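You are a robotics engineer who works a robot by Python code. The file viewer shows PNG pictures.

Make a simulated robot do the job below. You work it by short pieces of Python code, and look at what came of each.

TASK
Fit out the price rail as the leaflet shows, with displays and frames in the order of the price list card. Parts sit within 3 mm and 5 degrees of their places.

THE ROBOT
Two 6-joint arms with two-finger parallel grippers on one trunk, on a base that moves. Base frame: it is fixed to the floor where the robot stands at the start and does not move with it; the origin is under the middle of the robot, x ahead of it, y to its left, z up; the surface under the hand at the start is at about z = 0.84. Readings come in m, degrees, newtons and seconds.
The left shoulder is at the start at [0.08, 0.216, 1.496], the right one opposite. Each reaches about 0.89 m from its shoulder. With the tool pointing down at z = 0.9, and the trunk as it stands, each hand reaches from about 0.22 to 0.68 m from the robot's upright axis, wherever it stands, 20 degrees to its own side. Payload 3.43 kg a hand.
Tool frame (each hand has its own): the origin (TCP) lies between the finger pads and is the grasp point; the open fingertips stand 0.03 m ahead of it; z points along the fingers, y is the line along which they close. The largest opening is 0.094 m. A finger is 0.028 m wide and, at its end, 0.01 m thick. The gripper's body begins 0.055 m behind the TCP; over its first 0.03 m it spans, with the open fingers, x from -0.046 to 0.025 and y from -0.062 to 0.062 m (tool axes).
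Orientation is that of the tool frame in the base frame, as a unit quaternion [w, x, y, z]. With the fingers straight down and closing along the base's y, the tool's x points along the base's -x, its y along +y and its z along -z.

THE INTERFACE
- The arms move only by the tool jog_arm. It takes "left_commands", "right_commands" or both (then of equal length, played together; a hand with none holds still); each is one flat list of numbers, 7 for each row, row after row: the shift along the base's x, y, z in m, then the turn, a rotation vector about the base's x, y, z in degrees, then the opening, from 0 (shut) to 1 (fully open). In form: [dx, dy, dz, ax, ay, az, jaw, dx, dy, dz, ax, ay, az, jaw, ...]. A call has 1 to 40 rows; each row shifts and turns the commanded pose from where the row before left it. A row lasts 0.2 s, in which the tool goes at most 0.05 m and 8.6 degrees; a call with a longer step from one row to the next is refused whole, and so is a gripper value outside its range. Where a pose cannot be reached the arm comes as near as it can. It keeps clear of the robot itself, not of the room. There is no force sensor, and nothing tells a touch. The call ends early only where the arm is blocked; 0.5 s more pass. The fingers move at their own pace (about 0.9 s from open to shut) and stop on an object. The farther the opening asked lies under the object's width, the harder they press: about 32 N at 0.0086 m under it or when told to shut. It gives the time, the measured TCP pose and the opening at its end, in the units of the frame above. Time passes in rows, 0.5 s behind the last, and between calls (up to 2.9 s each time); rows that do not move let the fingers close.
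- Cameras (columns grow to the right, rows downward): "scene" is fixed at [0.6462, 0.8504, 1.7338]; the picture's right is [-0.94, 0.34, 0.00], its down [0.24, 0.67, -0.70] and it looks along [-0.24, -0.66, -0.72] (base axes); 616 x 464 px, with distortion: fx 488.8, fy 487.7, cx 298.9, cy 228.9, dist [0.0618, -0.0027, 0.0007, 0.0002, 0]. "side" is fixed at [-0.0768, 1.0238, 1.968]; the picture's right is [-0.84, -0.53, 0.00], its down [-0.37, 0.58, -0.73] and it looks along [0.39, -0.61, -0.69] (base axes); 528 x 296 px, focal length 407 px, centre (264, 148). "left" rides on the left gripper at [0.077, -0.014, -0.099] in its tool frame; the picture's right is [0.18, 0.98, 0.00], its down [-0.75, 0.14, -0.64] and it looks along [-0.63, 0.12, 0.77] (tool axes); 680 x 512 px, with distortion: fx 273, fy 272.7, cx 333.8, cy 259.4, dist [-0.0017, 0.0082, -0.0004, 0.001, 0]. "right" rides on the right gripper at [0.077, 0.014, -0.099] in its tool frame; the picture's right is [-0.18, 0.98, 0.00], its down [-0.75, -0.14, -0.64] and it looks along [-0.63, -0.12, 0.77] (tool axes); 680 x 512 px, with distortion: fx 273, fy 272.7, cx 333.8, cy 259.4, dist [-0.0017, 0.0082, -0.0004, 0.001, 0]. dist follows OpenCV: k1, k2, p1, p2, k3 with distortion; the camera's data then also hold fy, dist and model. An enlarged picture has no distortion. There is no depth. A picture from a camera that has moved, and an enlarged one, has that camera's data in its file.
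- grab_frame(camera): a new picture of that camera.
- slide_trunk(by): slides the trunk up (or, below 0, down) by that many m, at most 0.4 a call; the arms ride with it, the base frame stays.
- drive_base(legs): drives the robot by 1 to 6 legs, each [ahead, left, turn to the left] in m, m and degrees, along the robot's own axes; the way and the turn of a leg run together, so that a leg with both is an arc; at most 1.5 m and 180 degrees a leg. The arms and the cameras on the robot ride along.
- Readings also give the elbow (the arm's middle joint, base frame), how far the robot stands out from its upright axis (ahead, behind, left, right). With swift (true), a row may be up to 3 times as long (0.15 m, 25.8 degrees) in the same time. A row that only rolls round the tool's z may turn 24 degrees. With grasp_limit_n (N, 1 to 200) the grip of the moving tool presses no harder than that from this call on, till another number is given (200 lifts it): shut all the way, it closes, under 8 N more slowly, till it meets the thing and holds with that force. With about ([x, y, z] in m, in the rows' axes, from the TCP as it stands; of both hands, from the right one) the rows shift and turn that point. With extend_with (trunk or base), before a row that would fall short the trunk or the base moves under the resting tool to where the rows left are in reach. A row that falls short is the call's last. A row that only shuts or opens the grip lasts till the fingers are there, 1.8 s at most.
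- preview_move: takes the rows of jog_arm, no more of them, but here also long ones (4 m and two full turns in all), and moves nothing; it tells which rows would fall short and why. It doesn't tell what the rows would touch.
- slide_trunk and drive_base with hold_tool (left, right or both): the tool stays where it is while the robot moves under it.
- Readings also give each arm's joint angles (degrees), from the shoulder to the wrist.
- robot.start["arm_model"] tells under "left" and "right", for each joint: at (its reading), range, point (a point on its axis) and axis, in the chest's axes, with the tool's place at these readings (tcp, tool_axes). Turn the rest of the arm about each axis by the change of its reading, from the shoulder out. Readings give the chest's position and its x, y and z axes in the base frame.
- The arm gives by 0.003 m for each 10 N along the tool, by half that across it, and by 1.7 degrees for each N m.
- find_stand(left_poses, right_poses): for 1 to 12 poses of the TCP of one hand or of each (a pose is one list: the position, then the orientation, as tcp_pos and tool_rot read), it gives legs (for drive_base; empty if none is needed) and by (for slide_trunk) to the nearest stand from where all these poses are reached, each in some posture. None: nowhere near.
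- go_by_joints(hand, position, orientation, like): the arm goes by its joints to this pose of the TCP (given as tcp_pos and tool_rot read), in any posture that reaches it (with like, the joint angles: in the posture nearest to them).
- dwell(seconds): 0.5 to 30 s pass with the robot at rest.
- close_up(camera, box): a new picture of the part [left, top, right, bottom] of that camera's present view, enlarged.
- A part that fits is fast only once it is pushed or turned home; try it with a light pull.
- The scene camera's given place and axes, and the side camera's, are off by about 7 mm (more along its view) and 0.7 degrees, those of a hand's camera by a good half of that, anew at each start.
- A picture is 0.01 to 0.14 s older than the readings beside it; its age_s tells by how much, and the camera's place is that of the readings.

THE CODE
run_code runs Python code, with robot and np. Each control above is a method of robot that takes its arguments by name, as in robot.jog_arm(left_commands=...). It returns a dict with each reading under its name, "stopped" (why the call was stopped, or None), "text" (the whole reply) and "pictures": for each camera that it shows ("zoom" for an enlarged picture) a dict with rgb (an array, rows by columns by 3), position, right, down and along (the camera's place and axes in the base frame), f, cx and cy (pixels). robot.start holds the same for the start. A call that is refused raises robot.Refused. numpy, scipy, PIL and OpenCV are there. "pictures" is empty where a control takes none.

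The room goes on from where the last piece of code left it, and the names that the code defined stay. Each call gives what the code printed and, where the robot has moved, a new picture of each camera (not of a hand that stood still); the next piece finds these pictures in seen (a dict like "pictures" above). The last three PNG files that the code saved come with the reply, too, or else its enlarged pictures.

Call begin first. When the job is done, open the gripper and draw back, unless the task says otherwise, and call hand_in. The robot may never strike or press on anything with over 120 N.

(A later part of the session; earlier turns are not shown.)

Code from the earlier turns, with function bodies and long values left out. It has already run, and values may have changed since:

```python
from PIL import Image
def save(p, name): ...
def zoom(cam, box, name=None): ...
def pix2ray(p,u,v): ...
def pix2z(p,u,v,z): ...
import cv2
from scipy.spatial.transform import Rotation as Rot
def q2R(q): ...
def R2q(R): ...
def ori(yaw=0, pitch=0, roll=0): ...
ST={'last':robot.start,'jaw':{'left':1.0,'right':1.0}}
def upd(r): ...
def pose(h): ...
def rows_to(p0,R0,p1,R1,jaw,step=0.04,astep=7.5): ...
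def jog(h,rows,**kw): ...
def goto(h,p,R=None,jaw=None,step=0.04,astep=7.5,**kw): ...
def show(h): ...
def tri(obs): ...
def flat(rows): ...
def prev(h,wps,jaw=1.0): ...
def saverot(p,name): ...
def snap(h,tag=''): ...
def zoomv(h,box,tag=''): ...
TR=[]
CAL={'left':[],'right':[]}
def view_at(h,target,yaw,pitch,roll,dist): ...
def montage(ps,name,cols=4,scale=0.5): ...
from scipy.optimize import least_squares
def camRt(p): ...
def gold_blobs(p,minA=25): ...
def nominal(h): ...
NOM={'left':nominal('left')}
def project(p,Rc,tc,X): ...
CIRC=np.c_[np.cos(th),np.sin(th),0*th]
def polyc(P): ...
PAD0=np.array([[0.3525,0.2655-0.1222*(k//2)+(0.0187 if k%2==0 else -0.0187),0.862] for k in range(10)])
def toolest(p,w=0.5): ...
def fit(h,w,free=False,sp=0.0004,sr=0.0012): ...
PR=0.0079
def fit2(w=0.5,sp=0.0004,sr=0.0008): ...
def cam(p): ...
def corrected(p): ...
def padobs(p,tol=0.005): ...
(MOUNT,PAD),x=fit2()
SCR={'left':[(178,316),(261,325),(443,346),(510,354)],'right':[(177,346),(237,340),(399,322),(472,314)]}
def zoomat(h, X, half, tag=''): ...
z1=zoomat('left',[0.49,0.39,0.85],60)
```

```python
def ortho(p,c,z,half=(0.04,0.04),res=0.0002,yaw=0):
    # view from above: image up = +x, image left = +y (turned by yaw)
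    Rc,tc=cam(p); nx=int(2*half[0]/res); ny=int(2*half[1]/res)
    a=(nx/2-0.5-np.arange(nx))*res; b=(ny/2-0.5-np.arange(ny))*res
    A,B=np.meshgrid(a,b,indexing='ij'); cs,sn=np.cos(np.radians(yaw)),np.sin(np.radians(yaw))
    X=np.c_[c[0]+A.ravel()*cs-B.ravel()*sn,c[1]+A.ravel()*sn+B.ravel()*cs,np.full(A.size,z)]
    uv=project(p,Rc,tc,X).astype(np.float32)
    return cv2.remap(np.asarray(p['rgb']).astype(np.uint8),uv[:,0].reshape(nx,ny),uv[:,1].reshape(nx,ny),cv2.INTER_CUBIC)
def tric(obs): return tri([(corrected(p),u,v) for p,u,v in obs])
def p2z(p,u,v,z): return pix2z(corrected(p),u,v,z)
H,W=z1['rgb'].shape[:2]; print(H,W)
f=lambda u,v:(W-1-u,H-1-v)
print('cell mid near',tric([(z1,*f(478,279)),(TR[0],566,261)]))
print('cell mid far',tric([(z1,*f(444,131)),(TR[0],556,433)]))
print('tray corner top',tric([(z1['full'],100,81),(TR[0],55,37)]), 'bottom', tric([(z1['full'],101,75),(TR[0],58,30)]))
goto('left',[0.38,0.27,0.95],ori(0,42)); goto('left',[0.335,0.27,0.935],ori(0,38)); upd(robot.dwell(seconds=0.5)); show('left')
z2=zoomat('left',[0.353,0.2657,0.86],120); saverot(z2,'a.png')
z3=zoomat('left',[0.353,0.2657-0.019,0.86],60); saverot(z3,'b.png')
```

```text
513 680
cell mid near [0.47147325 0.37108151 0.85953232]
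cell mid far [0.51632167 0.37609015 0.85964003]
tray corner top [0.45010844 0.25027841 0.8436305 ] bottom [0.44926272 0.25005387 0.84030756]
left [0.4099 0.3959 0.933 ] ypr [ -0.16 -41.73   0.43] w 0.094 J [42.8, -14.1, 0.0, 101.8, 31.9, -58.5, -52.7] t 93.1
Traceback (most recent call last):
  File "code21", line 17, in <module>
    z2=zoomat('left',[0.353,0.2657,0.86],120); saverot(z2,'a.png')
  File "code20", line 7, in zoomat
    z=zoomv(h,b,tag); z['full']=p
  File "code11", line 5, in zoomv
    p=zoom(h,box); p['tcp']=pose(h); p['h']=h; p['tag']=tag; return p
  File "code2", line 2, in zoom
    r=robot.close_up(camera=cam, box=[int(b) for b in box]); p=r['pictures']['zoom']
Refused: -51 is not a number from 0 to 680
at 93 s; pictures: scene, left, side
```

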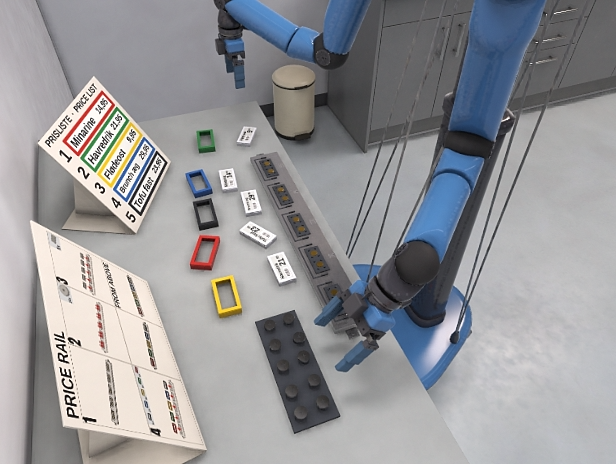

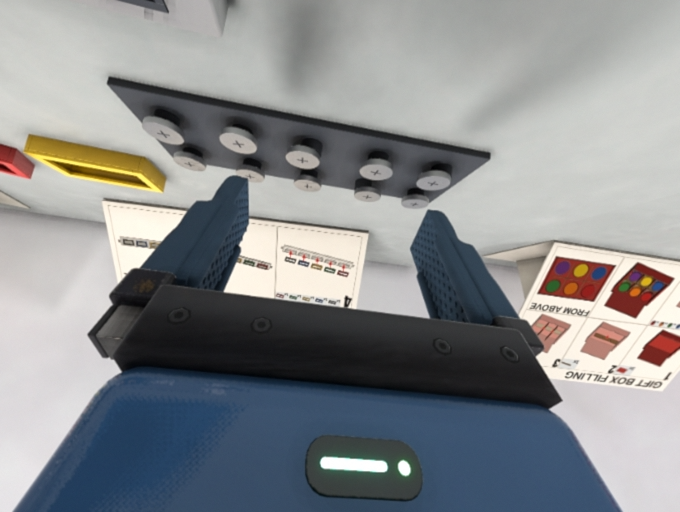

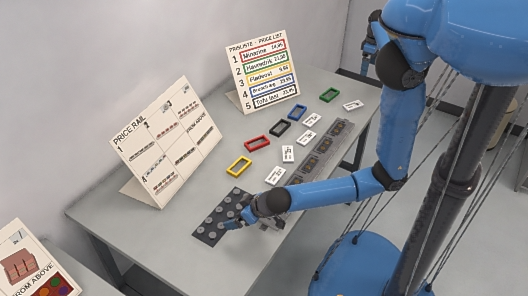

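```python
t=prev('left',[([0.38,0.27,0.95],ori(0,42))]); print(t)
t=prev('left',[([0.41,0.40,0.96],ori(0,25)),([0.345,0.27,0.935],ori(0,28))]); print(t)
```

```text
4 left hand would fall short: row 1, 2, 3, 4 (row 1: the arm would meet the robot's body; short by 0.031 m and 0.0 degrees; the last pose is in reach with the trunk moved by -0.15 m; with extend_with the robot looks for a place from which the rows are in reach)
left hand would fall short: row 1, 2, 3, 4 (row 1: the arm would meet the robot's body; short by 0.031 m and 0.0 degrees; the last pose is in reach with the trunk moved by -0.15 m; with extend_with the robot looks for a place from which the rows are in reach)
7 left hand would fall short: row 5, 6, 7 (row 5: the arm would meet the robot's body; short by 0.008 m and 0.0 degrees; another posture of the arm reaches the last pose; with extend_with the robot looks for a place from which the rows are in reach)
left hand would fall short: row 5, 6, 7 (row 5: the arm would meet the robot's body; short by 0.008 m and 0.0 degrees; another posture of the arm reaches the last pose; with extend_with the robot looks for a place from which the rows are in reach)
at 93 s; pictures: scene, side
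```

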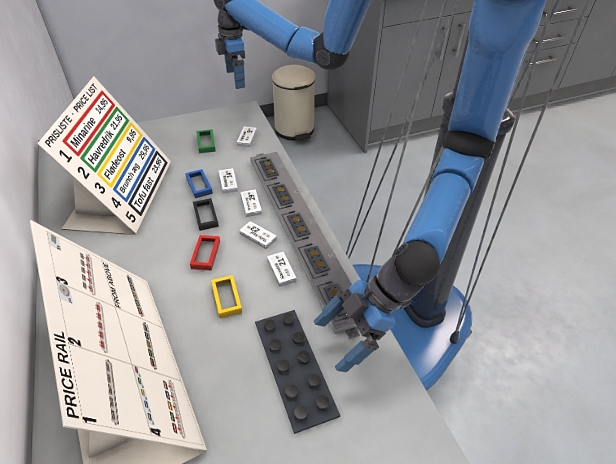

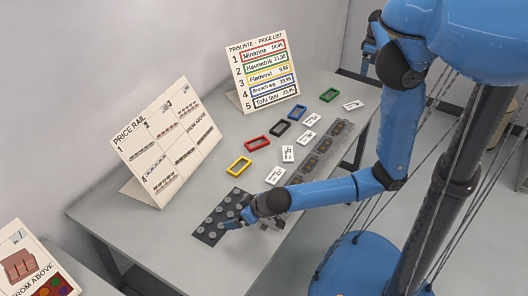

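```python
KNOWN=('t:','left_','right_','trunk travel','robot x','stands out','chest ')
def upd(r):
    ST['last']=r
    ex=[l for l in r['text'].split('\n') if l.strip() and not l.startswith(KNOWN)]
    r['extra']=ex
    if ex: print('MSG:',ex)
    if r.get('stopped'): print('STOPPED:',r['stopped'])
    return r
def goto(h,p,R=None,jaw=None,step=0.04,astep=7.5,check=0.005,**kw):
    p0,R0=pose(h)
    if R is None: R=R0
    if jaw is None: jaw=ST['jaw'][h]
    ST['jaw'][h]=jaw
    r=jog(h,rows_to(p0,R0,p,R,jaw,step,astep),**kw)
    p1,R1=pose(h)
    if check and (np.linalg.norm(p1-p)>check or (R1*R.inv()).magnitude()>0.04 or r.get('stopped')):
        show(h); raise RuntimeError('goto did not arrive')
    return r
t=prev('left',[([0.42,0.42,0.97],ori(0,15)),([0.37,0.36,0.96],ori(-90,15)),([0.355,0.335,0.93],ori(-90,40))])
if 'every row' in t:
    goto('left',[0.42,0.42,0.97],ori(0,15)); goto('left',[0.37,0.36,0.96],ori(-90,15)); goto('left',[0.355,0.335,0.93],ori(-90,40))
    upd(robot.dwell(seconds=0.5)); show('left')
    z2=zoomat('left',[0.353,0.2657,0.86],100); saverot(z2,'a.png')
    z3=zoomat('left',[0.353,0.2657+0.019,0.86],57); saverot(z3,'b.png')
    z4=zoomat('left',[0.44,0.135,0.85],57); saverot(z4,'c.png')
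```

```text
20 every row is in reach
MSG: ["left joints allow a turn about the tool's z of: [130.0, -200.0]"]
MSG: ["left joints allow a turn about the tool's z of: [50.0, -290.0]"]
MSG: ["left joints allow a turn about the tool's z of: [40.0, -290.0]"]
left [0.3554 0.3347 0.9306] ypr [-89.58 -39.87   0.02] w 0.094 J [42.5, 3.0, 0.0, 84.8, 31.4, -113.7, -125.9] t 100.7
at 101 s; pictures: scene, left, side, a.png, b.png, c.png
```

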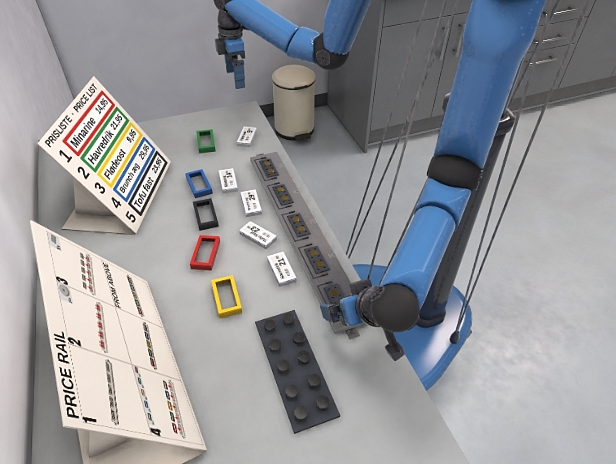

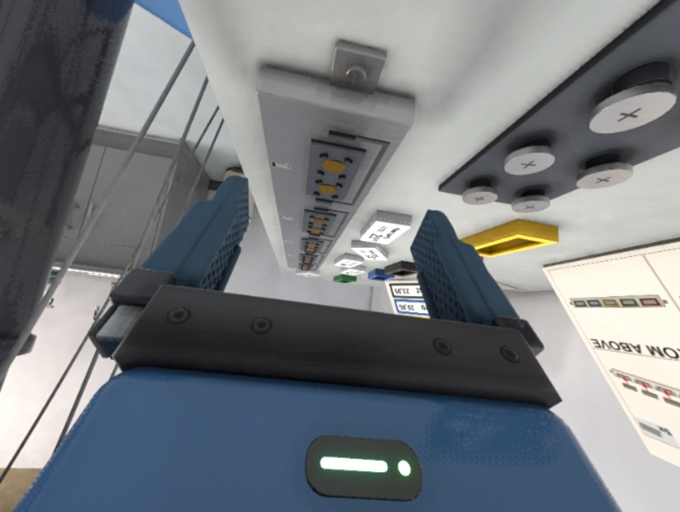

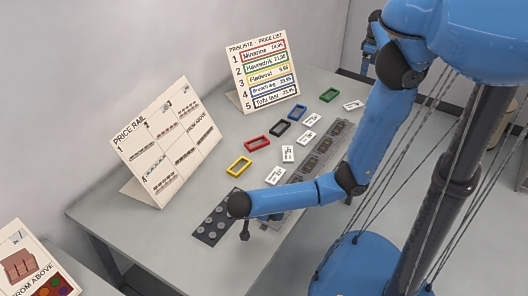

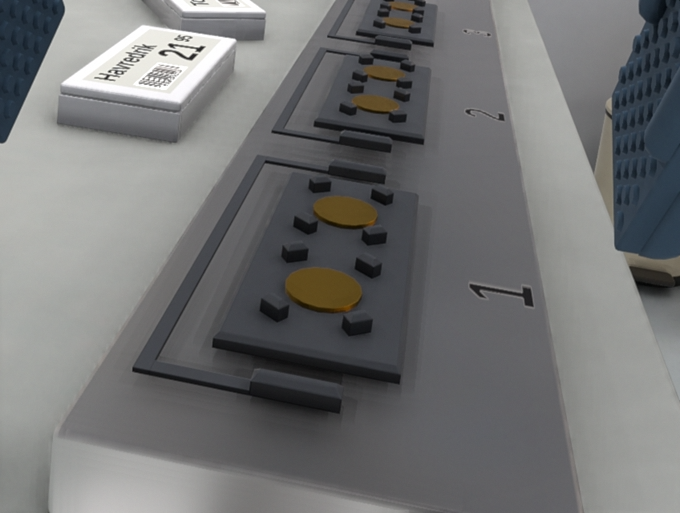

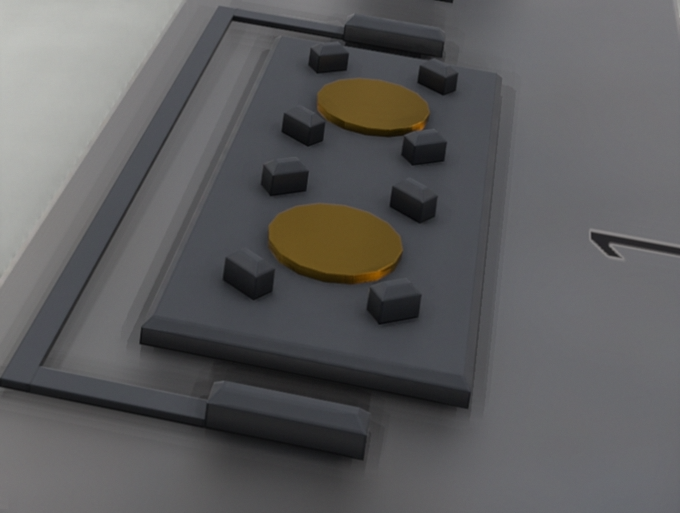

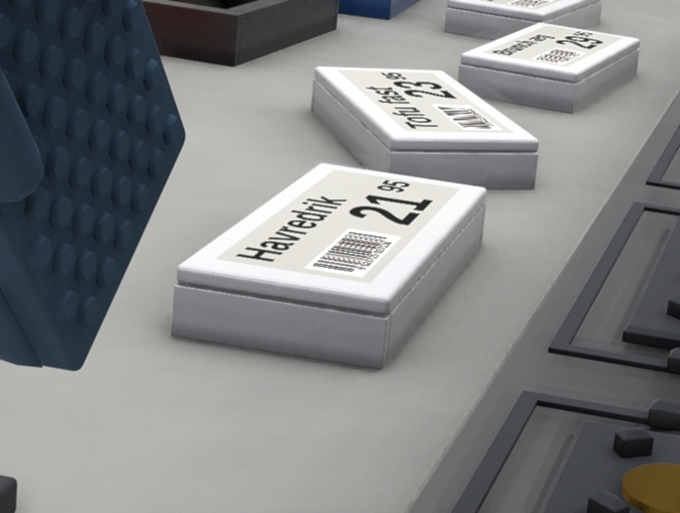

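```python
KNOWN=KNOWN+('left joints allow','right joints allow')
goto('left',[0.38,0.33,0.96],ori(-70,10)); goto('left',[0.385,0.275,0.93],ori(0,0)); upd(robot.dwell(seconds=0.5)); show('left')
z5=zoomat('left',[0.353,0.2657,0.86],110)
def grid(img,half,res,step=0.01):
    img=img.copy(); Hh,Ww=img.shape[:2]
    for k in np.arange(-int(half[0]/step),int(half[0]/step)+1):
        y=int(round(Hh/2-0.5-k*step/res)); cv2.line(img,(0,y),(12,y),(255,0,0),1); cv2.putText(img,str(int(k*step*1000)),(14,y+4),0,0.35,(255,0,0),1)
    for k in np.arange(-int(half[1]/step),int(half[1]/step)+1):
        x=int(round(Ww/2-0.5-k*step/res)); cv2.line(img,(x,0),(x,12),(255,0,0),1); cv2.putText(img,str(int(k*step*1000)),(x-8,24),0,0.35,(255,0,0),1)
    return img
Image.fromarray(grid(ortho(z5,[0.3533,0.2657],0.8595,(0.04,0.06),0.0001),(0.04,0.06),0.0001)).save('a.png')
save(z5,'b.png')
```

```text
left [0.3838 0.2761 0.9306] ypr [-0.11  0.11 -0.11] w 0.094 J [11.4, -7.4, 0.0, 104.7, 0.1, -97.3, -11.5] t 105.2
at 105 s; pictures: scene, left, side, a.png, b.png
```

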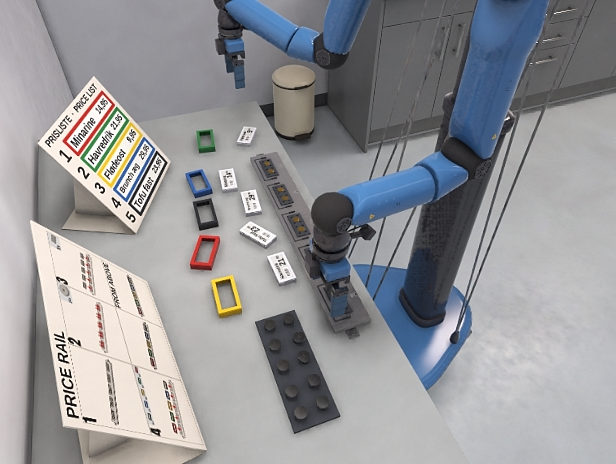

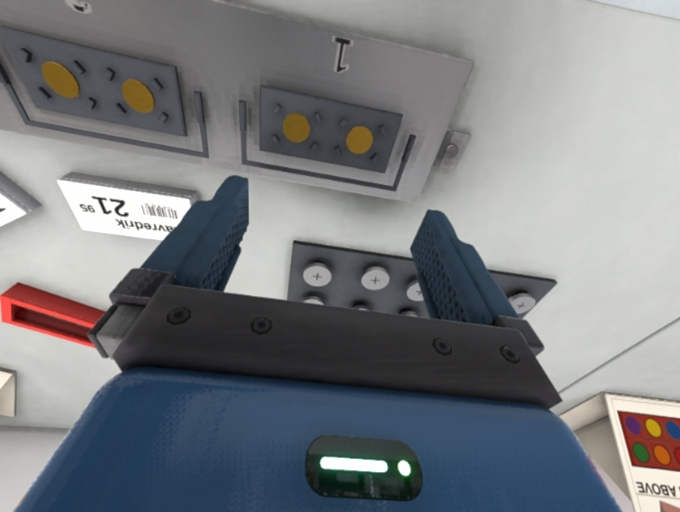

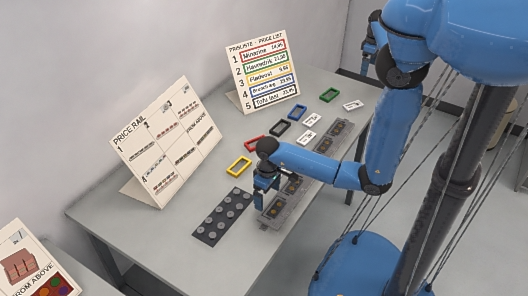

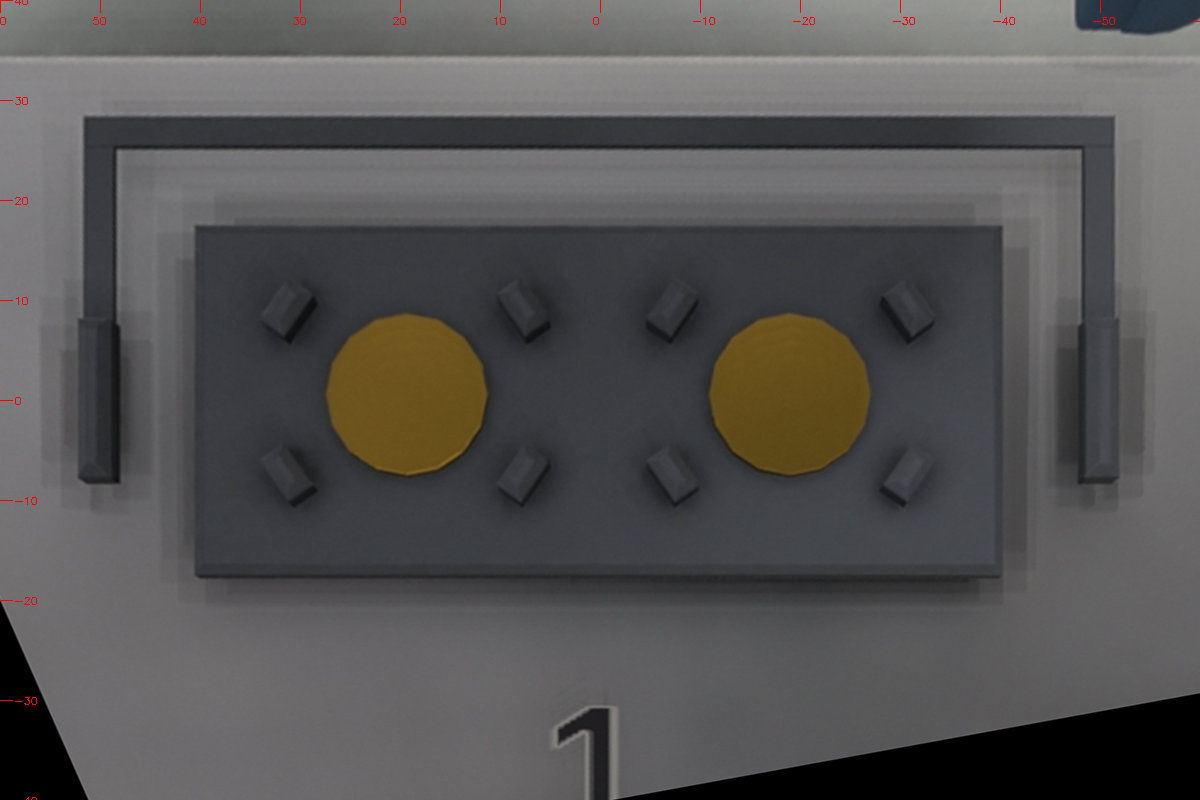

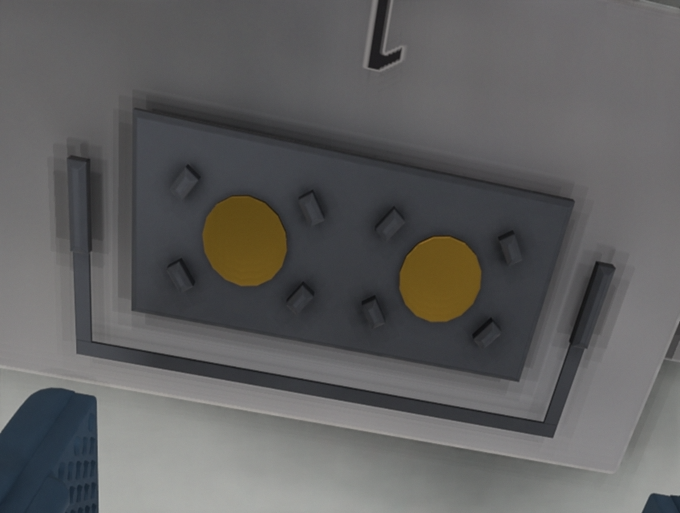

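```python
def locpads(p,sp=0.0005,sr=0.0006):
    p.pop('fix',None); full=p.get('full',p); full.pop('fix',None)
    obs=padobs(full); t0,R0=toolest(full); Rm,tm=MOUNT[p['h']]
    def cc(e):
        R=Rot.from_rotvec(e[3:])*R0; return R*Rm,t0+e[:3]+R.apply(tm)
    def res(e):
        Rc,tc=cc(e); out=list(e[:3]/sp*0.12)+list(e[3:]/sr*0.12)
        for k,u,v,a in obs:
            c,A=polyc(project(full,Rc,tc,PAD[k]+CIRC*0.008)); out+=[c[0]-u,c[1]-v]
        return np.array(out)
    s=least_squares(res,np.zeros(6),x_scale=0.001); p['fix']=cc(s.x); full['fix']=p['fix']
    print('loc',len(obs),'pads',(s.x*1000).round(2),'rms',np.sqrt(np.mean(s.fun**2)).round(2))
    return t0+s.x[:3],Rot.from_rotvec(s.x[3:])*R0
for z in (z2,z3,z4,z5): locpads(z)
f=lambda u,v:(679-u,512-v)
def height_from(p,u,v,xy):
    q=corrected(p); d=pix2ray(q,u,v); o=q['position']; s=np.dot(np.array(xy)-o[:2],d[:2])/np.dot(d[:2],d[:2]); return o+s*d
c1=PAD[:2].mean(0)
print('plate corner near-x+ bottom',height_from(z3,*f(140,344),c1[:2]+[0.017,0.0401]),'top of wall',height_from(z3,*f(141,329),c1[:2]+[0.017,0.0401]),'top',height_from(z3,*f(152,319),c1[:2]+[0.016,0.0391]))
print('plate corner near-x- bottom',height_from(z3,*f(469,408),c1[:2]+[-0.017,0.0401]),'top of wall',height_from(z3,*f(471,391),c1[:2]+[-0.017,0.0401]))
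print('rib bottom',height_from(z3,*f(364,458),c1[:2]+[-0.008,0.052]),'wall top',height_from(z3,*f(366,433),c1[:2]+[-0.008,0.052]),'top',height_from(z3,*f(355,408),c1[:2]+[-0.0065,0.0505]))
print('clip bottom',height_from(z3,*f(380,323),c1[:2]+[-0.0072,0.0335]),'wall top',height_from(z3,*f(381,301),c1[:2]+[-0.0072,0.0335]),'top',height_from(z3,*f(395,285),c1[:2]+[-0.0083,0.0307]))
# display Havredrik
for nm,(u,v) in {'bl':(171,336),'br':(383,368),'far r':(481,243)}.items(): print(nm,p2z(z4,*f(u,v),0.840))
b=p2z(z4,*f(383,368),0.840); print('disp seam',height_from(z4,*f(388,316),b[:2]),'top',height_from(z4,*f(388,301),b[:2]))
b=p2z(z4,*f(236,66),0.840); print(b,'frame top',height_from(z4,*f(238,16),b[:2]))
```

```text
loc 2 pads [ 0.19  0.24 -0.78  0.2  -0.02 -0.05] rms 0.08
loc 2 pads [ 0.2   0.25 -0.76  0.19 -0.02 -0.06] rms 0.08
loc 2 pads [ 0.2   0.23 -0.77  0.2  -0.02 -0.02] rms 0.08
loc 4 pads [-0.09  0.01 -0.2   0.12  0.   -0.36] rms 0.04
plate corner near-x+ bottom [0.37129461 0.30599834 0.85653846] top of wall [0.37136243 0.30601219 0.85830266] top [0.37048899 0.30502921 0.85906917]
plate corner near-x- bottom [0.33598069 0.30581727 0.85654615] top of wall [0.33604154 0.30581527 0.85850708]
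rib bottom [0.34564798 0.31771765 0.85693756] wall top [0.34579319 0.31772305 0.85964759] top [0.34725189 0.31622579 0.86104543]
clip bottom [0.34659305 0.29922349 0.86010591] wall top [0.34681525 0.29923242 0.86269764] top [0.34564546 0.29642498 0.86322084]
bl [0.45942079 0.17353189 0.84      ]
br [0.41747429 0.171348   0.84      ]
far r [0.4193966  0.08334475 0.84      ]
disp seam [0.41749505 0.1713535  0.85053703] top [0.41776279 0.17142479 0.85353031]
[ 0.54439769 -0.0717042   0.84      ] frame top [ 0.54498867 -0.07147739  0.85760743]
at 105 s; pictures: none, as the robot has not moved
```

```python
goto('left',[0.42,0.33,1.0],ori(-45,0))
upd(robot.slide_trunk(by=-0.05)); show('left'); show('right')
goto('left',[0.494,0.36,0.94],ori(-90,0)); upd(robot.dwell(seconds=0.5)); show('left')
def cross_tpl(res,ang=0,L=0.0078,Wd=0.0013,n=0.008):
    k=int(n/res); s=4; g=(np.arange((2*k+1)*s)-((2*k+1)*s-1)/2)*res/s; X,Y=np.meshgrid(g,g)
    c,sn=np.cos(np.radians(ang)),np.sin(np.radians(ang)); U=X*c+Y*sn; V=-X*sn+Y*c
    m=((abs(U)<L/2)&(abs(V)<Wd/2))|((abs(V)<L/2)&(abs(U)<Wd/2))
    return cv2.GaussianBlur(cv2.resize((1-m).astype(np.float32),(2*k+1,2*k+1),interpolation=cv2.INTER_AREA),(0,0),0.0002/res)
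ZC=0.8596
im0=ortho(TR[0],[0.494,0.375],ZC,(0.06,0.13),0.00025); im1=ortho(TR[1],[0.494,0.375],ZC,(0.06,0.13),0.00025)
p=snap('left'); im2=ortho(p,[0.494,0.375],ZC,(0.06,0.13),0.00025)
Image.fromarray(np.vstack([grid(i,(0.06,0.13),0.00025) for i in (np.maximum(im0,im1),im2)])).save('a.png')
```

```text
left [0.4193 0.3295 0.9512] ypr [-44.92  -0.45  -0.19] w 0.094 J [18.8, 1.5, 0.0, 107.8, 0.4, -109.2, -63.6] t 108.3
right [ 0.3613 -0.5197  0.9709] ypr [ 0.11 -0.11 -0.11] w 0.0942 J [47.2, 10.6, 0.0, 100.1, 0.0, -110.4, -47.4] t 108.3
left [0.4953 0.3614 0.9378] ypr [-90.24   0.08   0.08] w 0.094 J [19.3, 13.6, 0.0, 90.2, -0.2, -103.7, -109.5] t 110.6
at 111 s; pictures: scene, right, left, side, a.png
```

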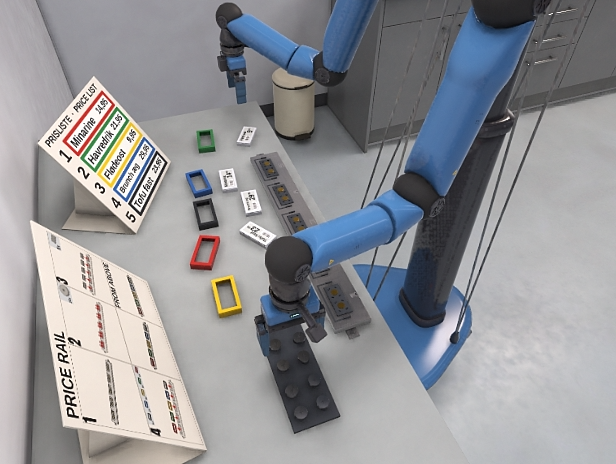

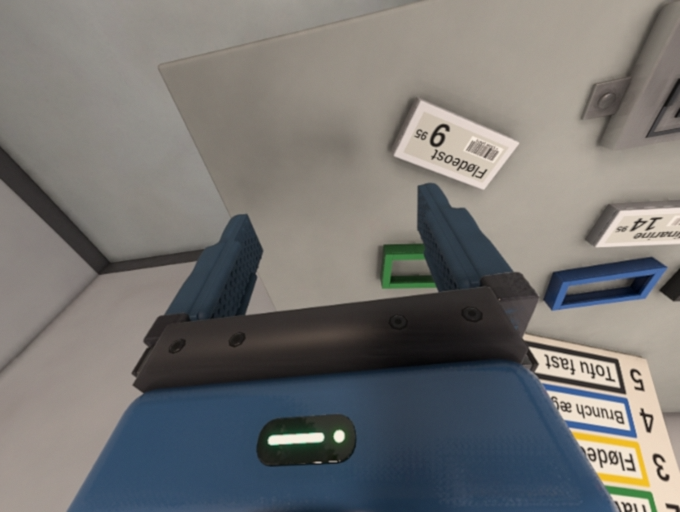

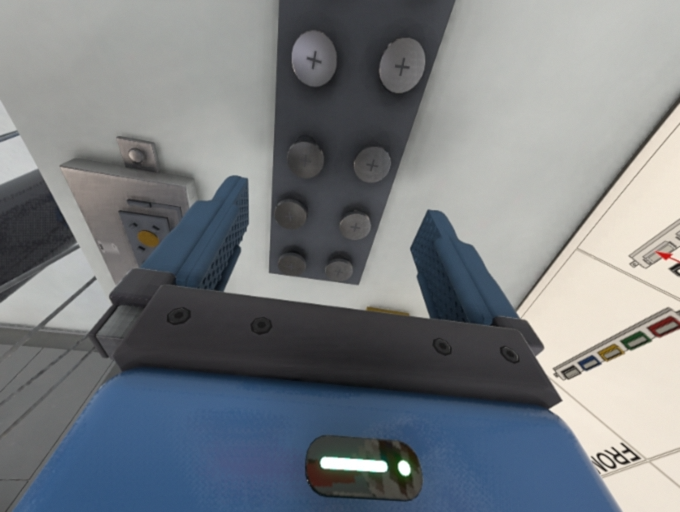

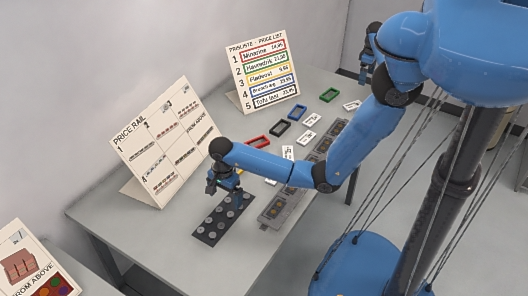

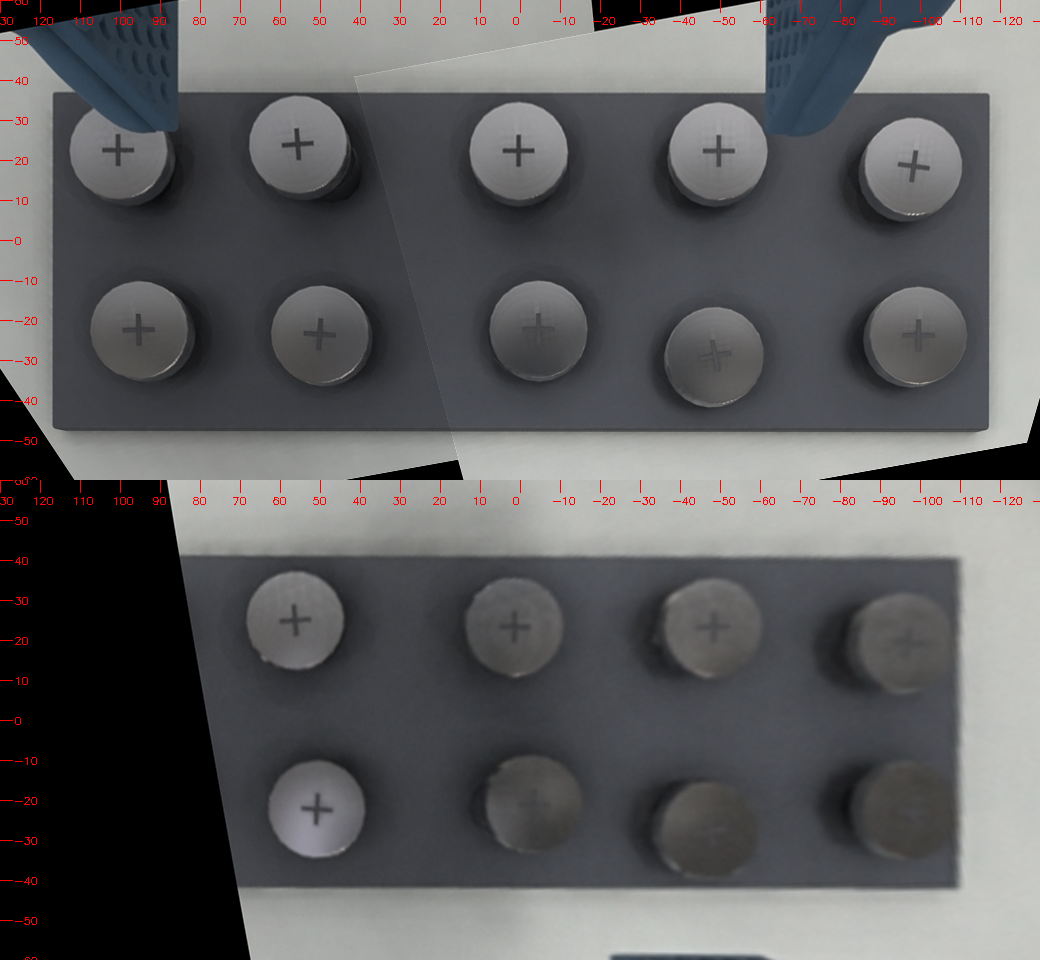

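```python
def find_cross(p,c,z,rad=0.004,res=0.0001):
    half=(0.008+rad+0.001,)*2; im=ortho(p,c,z,half,res).astype(np.float32).mean(2)
    im=im/cv2.GaussianBlur(im,(0,0),20)
    best=None
    for ang in np.arange(-44,46,2.0):
        T=cross_tpl(res,ang,n=0.006); m=cv2.matchTemplate(im,T,cv2.TM_CCOEFF_NORMED); _,mx,_,loc=cv2.minMaxLoc(m)
        if best is None or mx>best[0]: best=(mx,ang,loc,T.shape[0])
    mx,ang,loc,n=best; u=loc[0]+(n-1)/2; v=loc[1]+(n-1)/2
    return np.array([c[0]+(im.shape[0]/2-0.5-v)*res,c[1]+(im.shape[1]/2-0.5-u)*res,z]),-ang,mx
rel=[(-23.8,-99.6),(18.4,-98.4),(-29,-48.6),(22.3,-49.7),(-22.2,-4.7),(22.3,0.3),(-23.5,50),(24,55.7),(-22.3,95.3),(22.5,100.5)]
CELL=[];CANG=[]
for i,(a,b) in enumerate(rel):
    c,ang,mx=find_cross(TR[0] if i<6 else TR[1],[0.494+a/1000,0.375+b/1000],ZC); CELL.append(c+[0.0004,0.0005,0]); CANG.append(ang); print(i,c.round(4),ang,round(mx,2))
def settle(s=0.5): return upd(robot.dwell(seconds=s))
def step(h,d=(0,0,0),rv=(0,0,0),n=None,jaw=None,speed=0.02,**kw):
    if jaw is None: jaw=ST['jaw'][h]
    ST['jaw'][h]=jaw
    d=np.array(d,float); rv=np.array(rv,float)
    if n is None: n=int(max(1,np.ceil(np.linalg.norm(d)/speed),np.ceil(np.linalg.norm(rv)/7)))
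    return jog(h,[list(d/n)+list(rv/n)+[jaw]]*n,**kw)
goto('left',[CELL[0][0],CELL[0][1],0.905],ori(-90+CANG[0]),jaw=0.036/0.094); settle(); show('left')
z=zoomat('left',CELL[0],70); save(z,'a.png')
print(find_cross(z,CELL[0],ZC),toolest(z)[0])
```

```text
0 [0.4702 0.2754 0.8596] -0.0 0.8
1 [0.5124 0.2766 0.8596] -8.0 0.92
2 [0.4652 0.3263 0.8596] 10.0 0.64
3 [0.5162 0.3252 0.8596] -0.0 0.92
4 [0.4718 0.3704 0.8596] -0.0 0.62
5 [0.5164 0.3754 0.8596] -0.0 0.92
6 [0.4704 0.425  0.8596] -4.0 0.88
7 [0.518  0.4306 0.8596] 4.0 0.92
8 [0.4716 0.4704 0.8596] 2.0 0.89
9 [0.5164 0.4754 0.8596] -0.0 0.84
left [0.4704 0.2759 0.9064] ypr [-89.84   0.08  -0.08] w 0.036 J [8.6, 6.3, 0.0, 94.0, -0.2, -100.4, -98.4] t 112.2
(array([0.4703, 0.2755, 0.8596]), np.float64(-0.0), 0.8105297684669495) [0.47035601 0.27582304 0.90629809]
at 112 s; pictures: scene, left, side, a.png
```

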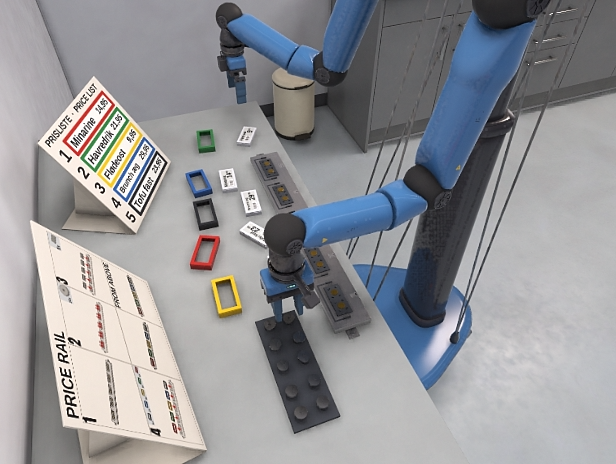

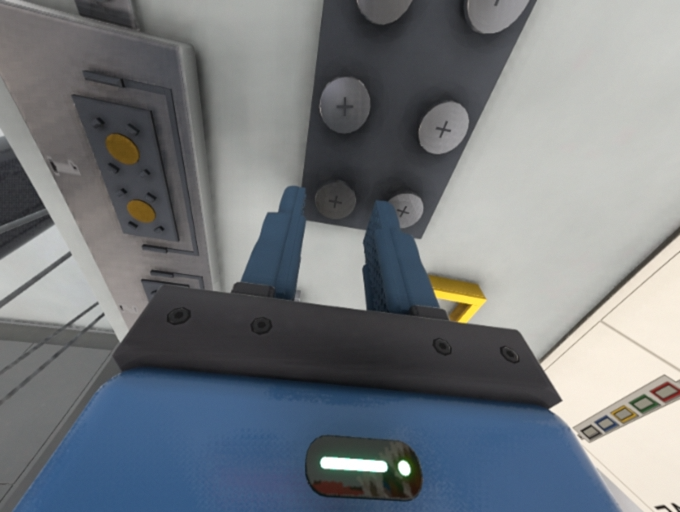

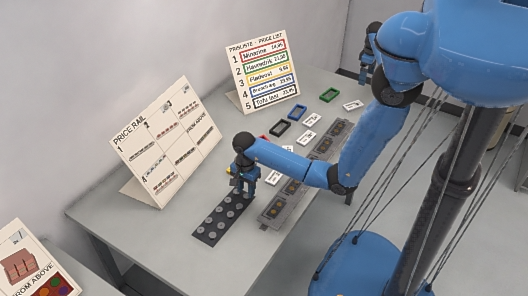

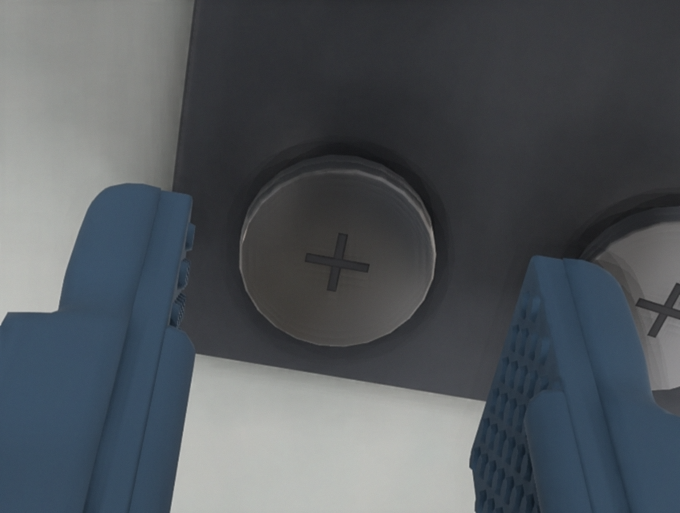

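```python
def toolcam(p):
    Rm,tm=MOUNT[p['h']]; M=Rm.as_matrix(); q=dict(p); q.update(position=tm,right=M[:,0],down=M[:,1],along=M[:,2]); return q
zA=z
for u,v in [(192,195),(533,256)]: print(pix2z(toolcam(zA),u,v,0.03)*1000)
step('left',jaw=1.0); settle(); show('left')
zB=zoomv('left',[190,140,303,225]); zC=zoomv('left',[390,170,503,255]); save(zB,'a.png'); save(zC,'b.png')
```

```text
[ 13.23950068 -18.21833102  30.        ]
[13.01727638 19.60887401 30.        ]
left [0.4704 0.2759 0.9066] ypr [-89.84   0.08  -0.24] w 0.0938 J [8.6, 6.3, 0.0, 94.0, -0.2, -100.5, -98.4] t 114.3
at 114 s; pictures: scene, left, side, a.png, b.png
```

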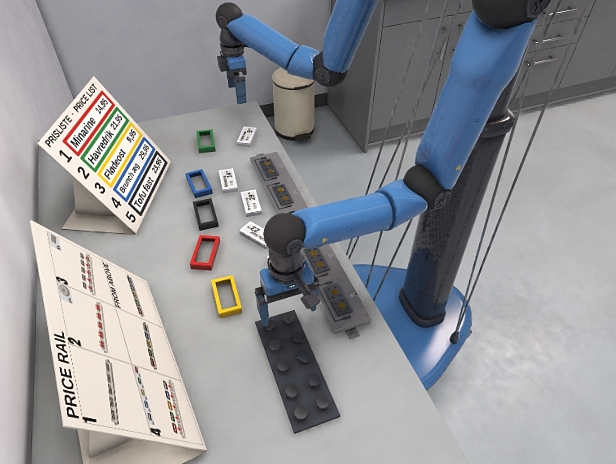

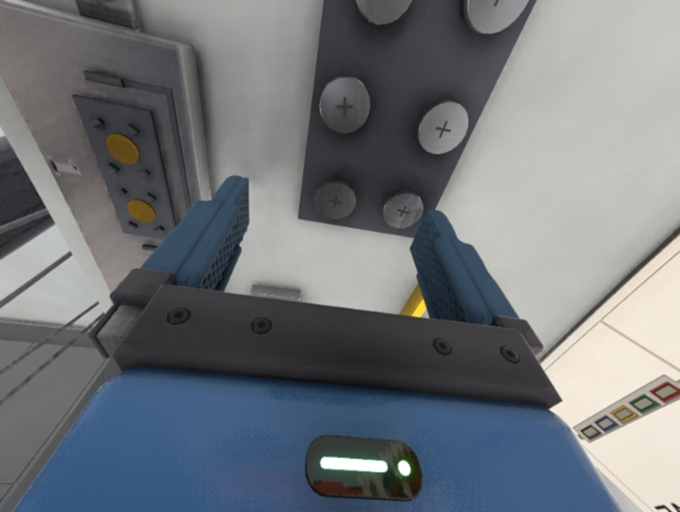

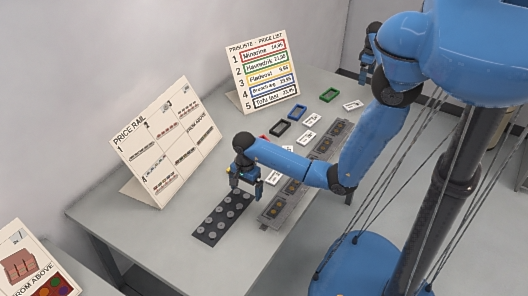

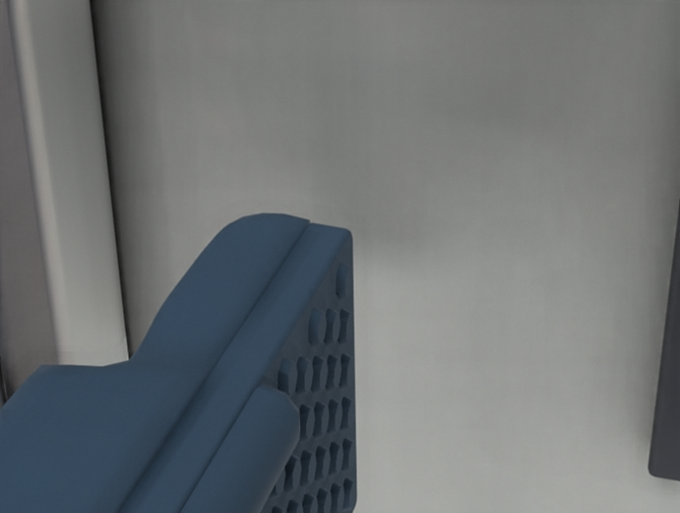

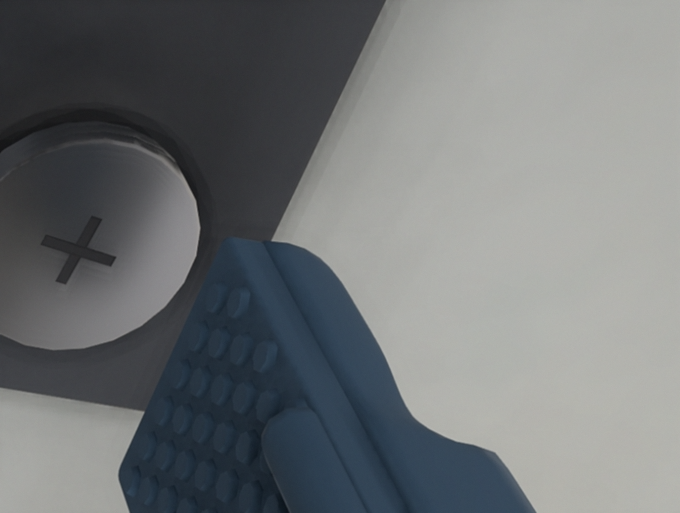

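```python
for p,u,v in [(zB,351,231),(zC,225,238),(zC,119,476),(zB,356,503)]: print(pix2z(toolcam(p),u,v,0.03)*1000)
```

```text
[ 13.07965311 -47.44194293  30.        ]
[12.91346693 48.78441285 30.        ]
[-14.77605727  49.02686066  30.        ]
[-14.39662592 -47.44601962  30.        ]
at 114 s; pictures: none, as the robot has not moved
```

```python
step('left',jaw=0.034/0.094); settle()
z=zoomat('left',CELL[0],70); t,R=locpads(z); c,ang,mx=find_cross(z,CELL[0],ZC); print(t,c,mx)
GC=np.array([0,0.0005,0.0])  # finger centre in tool frame
d=c-(t+R.apply(GC+[0,0,0.026])); d[2]=0.8855-t[2]; print('d',d)
step('left',d,speed=0.007); settle(); show('left')
z=zoomat('left',CELL[0],70); t,R=locpads(z); c,ang,mx=find_cross(z,CELL[0],ZC); print(t,c,mx,R.inv().apply(c-t)*1000); save(z,'a.png')
```

```text
loc 2 pads [ 0.54 -0.16 -0.5   0.16 -0.12  0.22] rms 0.09
[0.47094146 0.27566915 0.90582587] [0.4707 0.2756 0.8596] 0.7825350761413574
d [-0.00062759 -0.00014993 -0.02032587]
left [0.4697 0.2748 0.8855] ypr [-89.84   0.24  -0.08] w 0.0341 J [8.5, 6.0, 0.0, 90.7, -0.2, -97.0, -98.4] t 117.4
loc 2 pads [-0.67 -0.01  0.7   0.1   0.14  0.15] rms 0.08
[0.46954262 0.27494515 0.88577871] [0.4706 0.2753 0.8596] 0.8558822870254517 [ 0.23081611  1.12653236 26.17721437]
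at 117 s; pictures: scene, left, side, a.png
```

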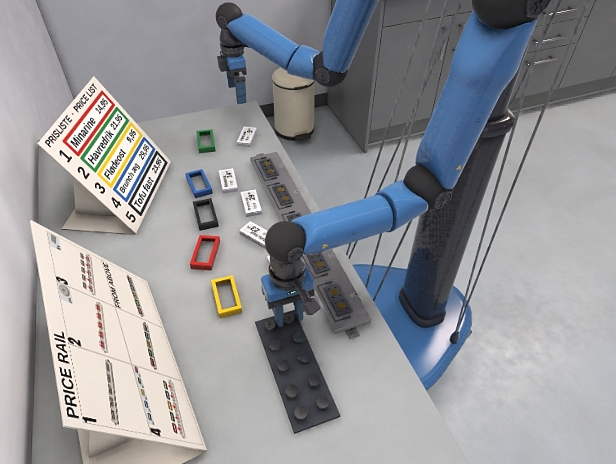

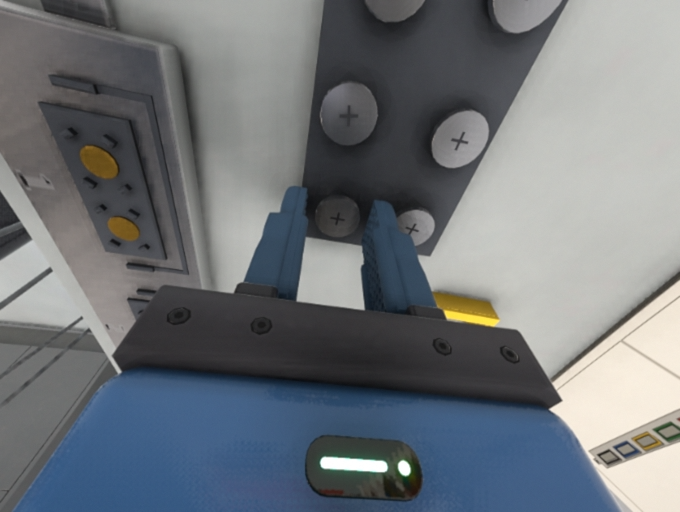

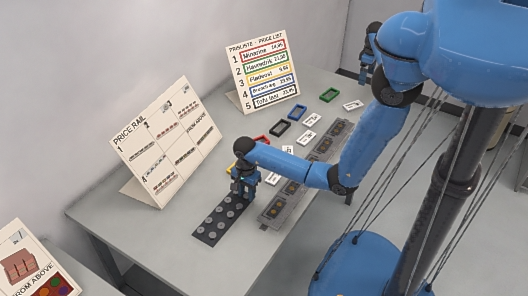

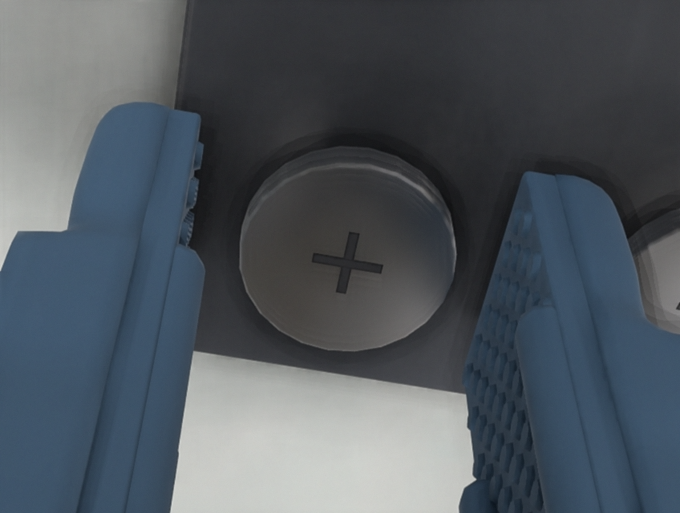

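```python
step('left',[0.0003,0,-0.0003])
step('left',jaw=0.0,grasp_limit_n=12); settle(); show('left')
def inhand_cell(h,zt=0.026,save_as=None):
    Rm,tm=MOUNT[h]; p=snap(h); u,v=project(p,Rm,tm,np.array([0,0,zt]))[0]
    z=zoomv(h,[u-57,v-43,u+57,v+43]); q=dict(z); q['fix']=(Rm,tm)
    c,ang,mx=find_cross(q,[0,0],zt)
    if save_as: save(z,save_as)
    return c,ang,mx
print(inhand_cell('left',0.0259,'a.png'))
step('left',[0,0,0.02],speed=0.005); settle(); show('left')
print(inhand_cell('left',0.0259,'b.png'))
```

```text
left [0.4701 0.2748 0.8849] ypr [-89.84   0.16   0.  ] w 0.0235 J [8.6, 6.0, 0.0, 90.7, -0.1, -96.6, -98.4] t 120.1
(array([0.00005, 0.00055, 0.0259 ]), np.float64(-0.0), 0.8117375373840332)
left [0.4697 0.2755 0.9054] ypr [-89.84   0.16   0.  ] w 0.0235 J [8.6, 6.1, 0.0, 94.2, -0.1, -100.2, -98.4] t 121.8
(array([0.00005, 0.00055, 0.0259 ]), np.float64(-0.0), 0.7647683024406433)
at 122 s; pictures: scene, left, side, a.png, b.png
```

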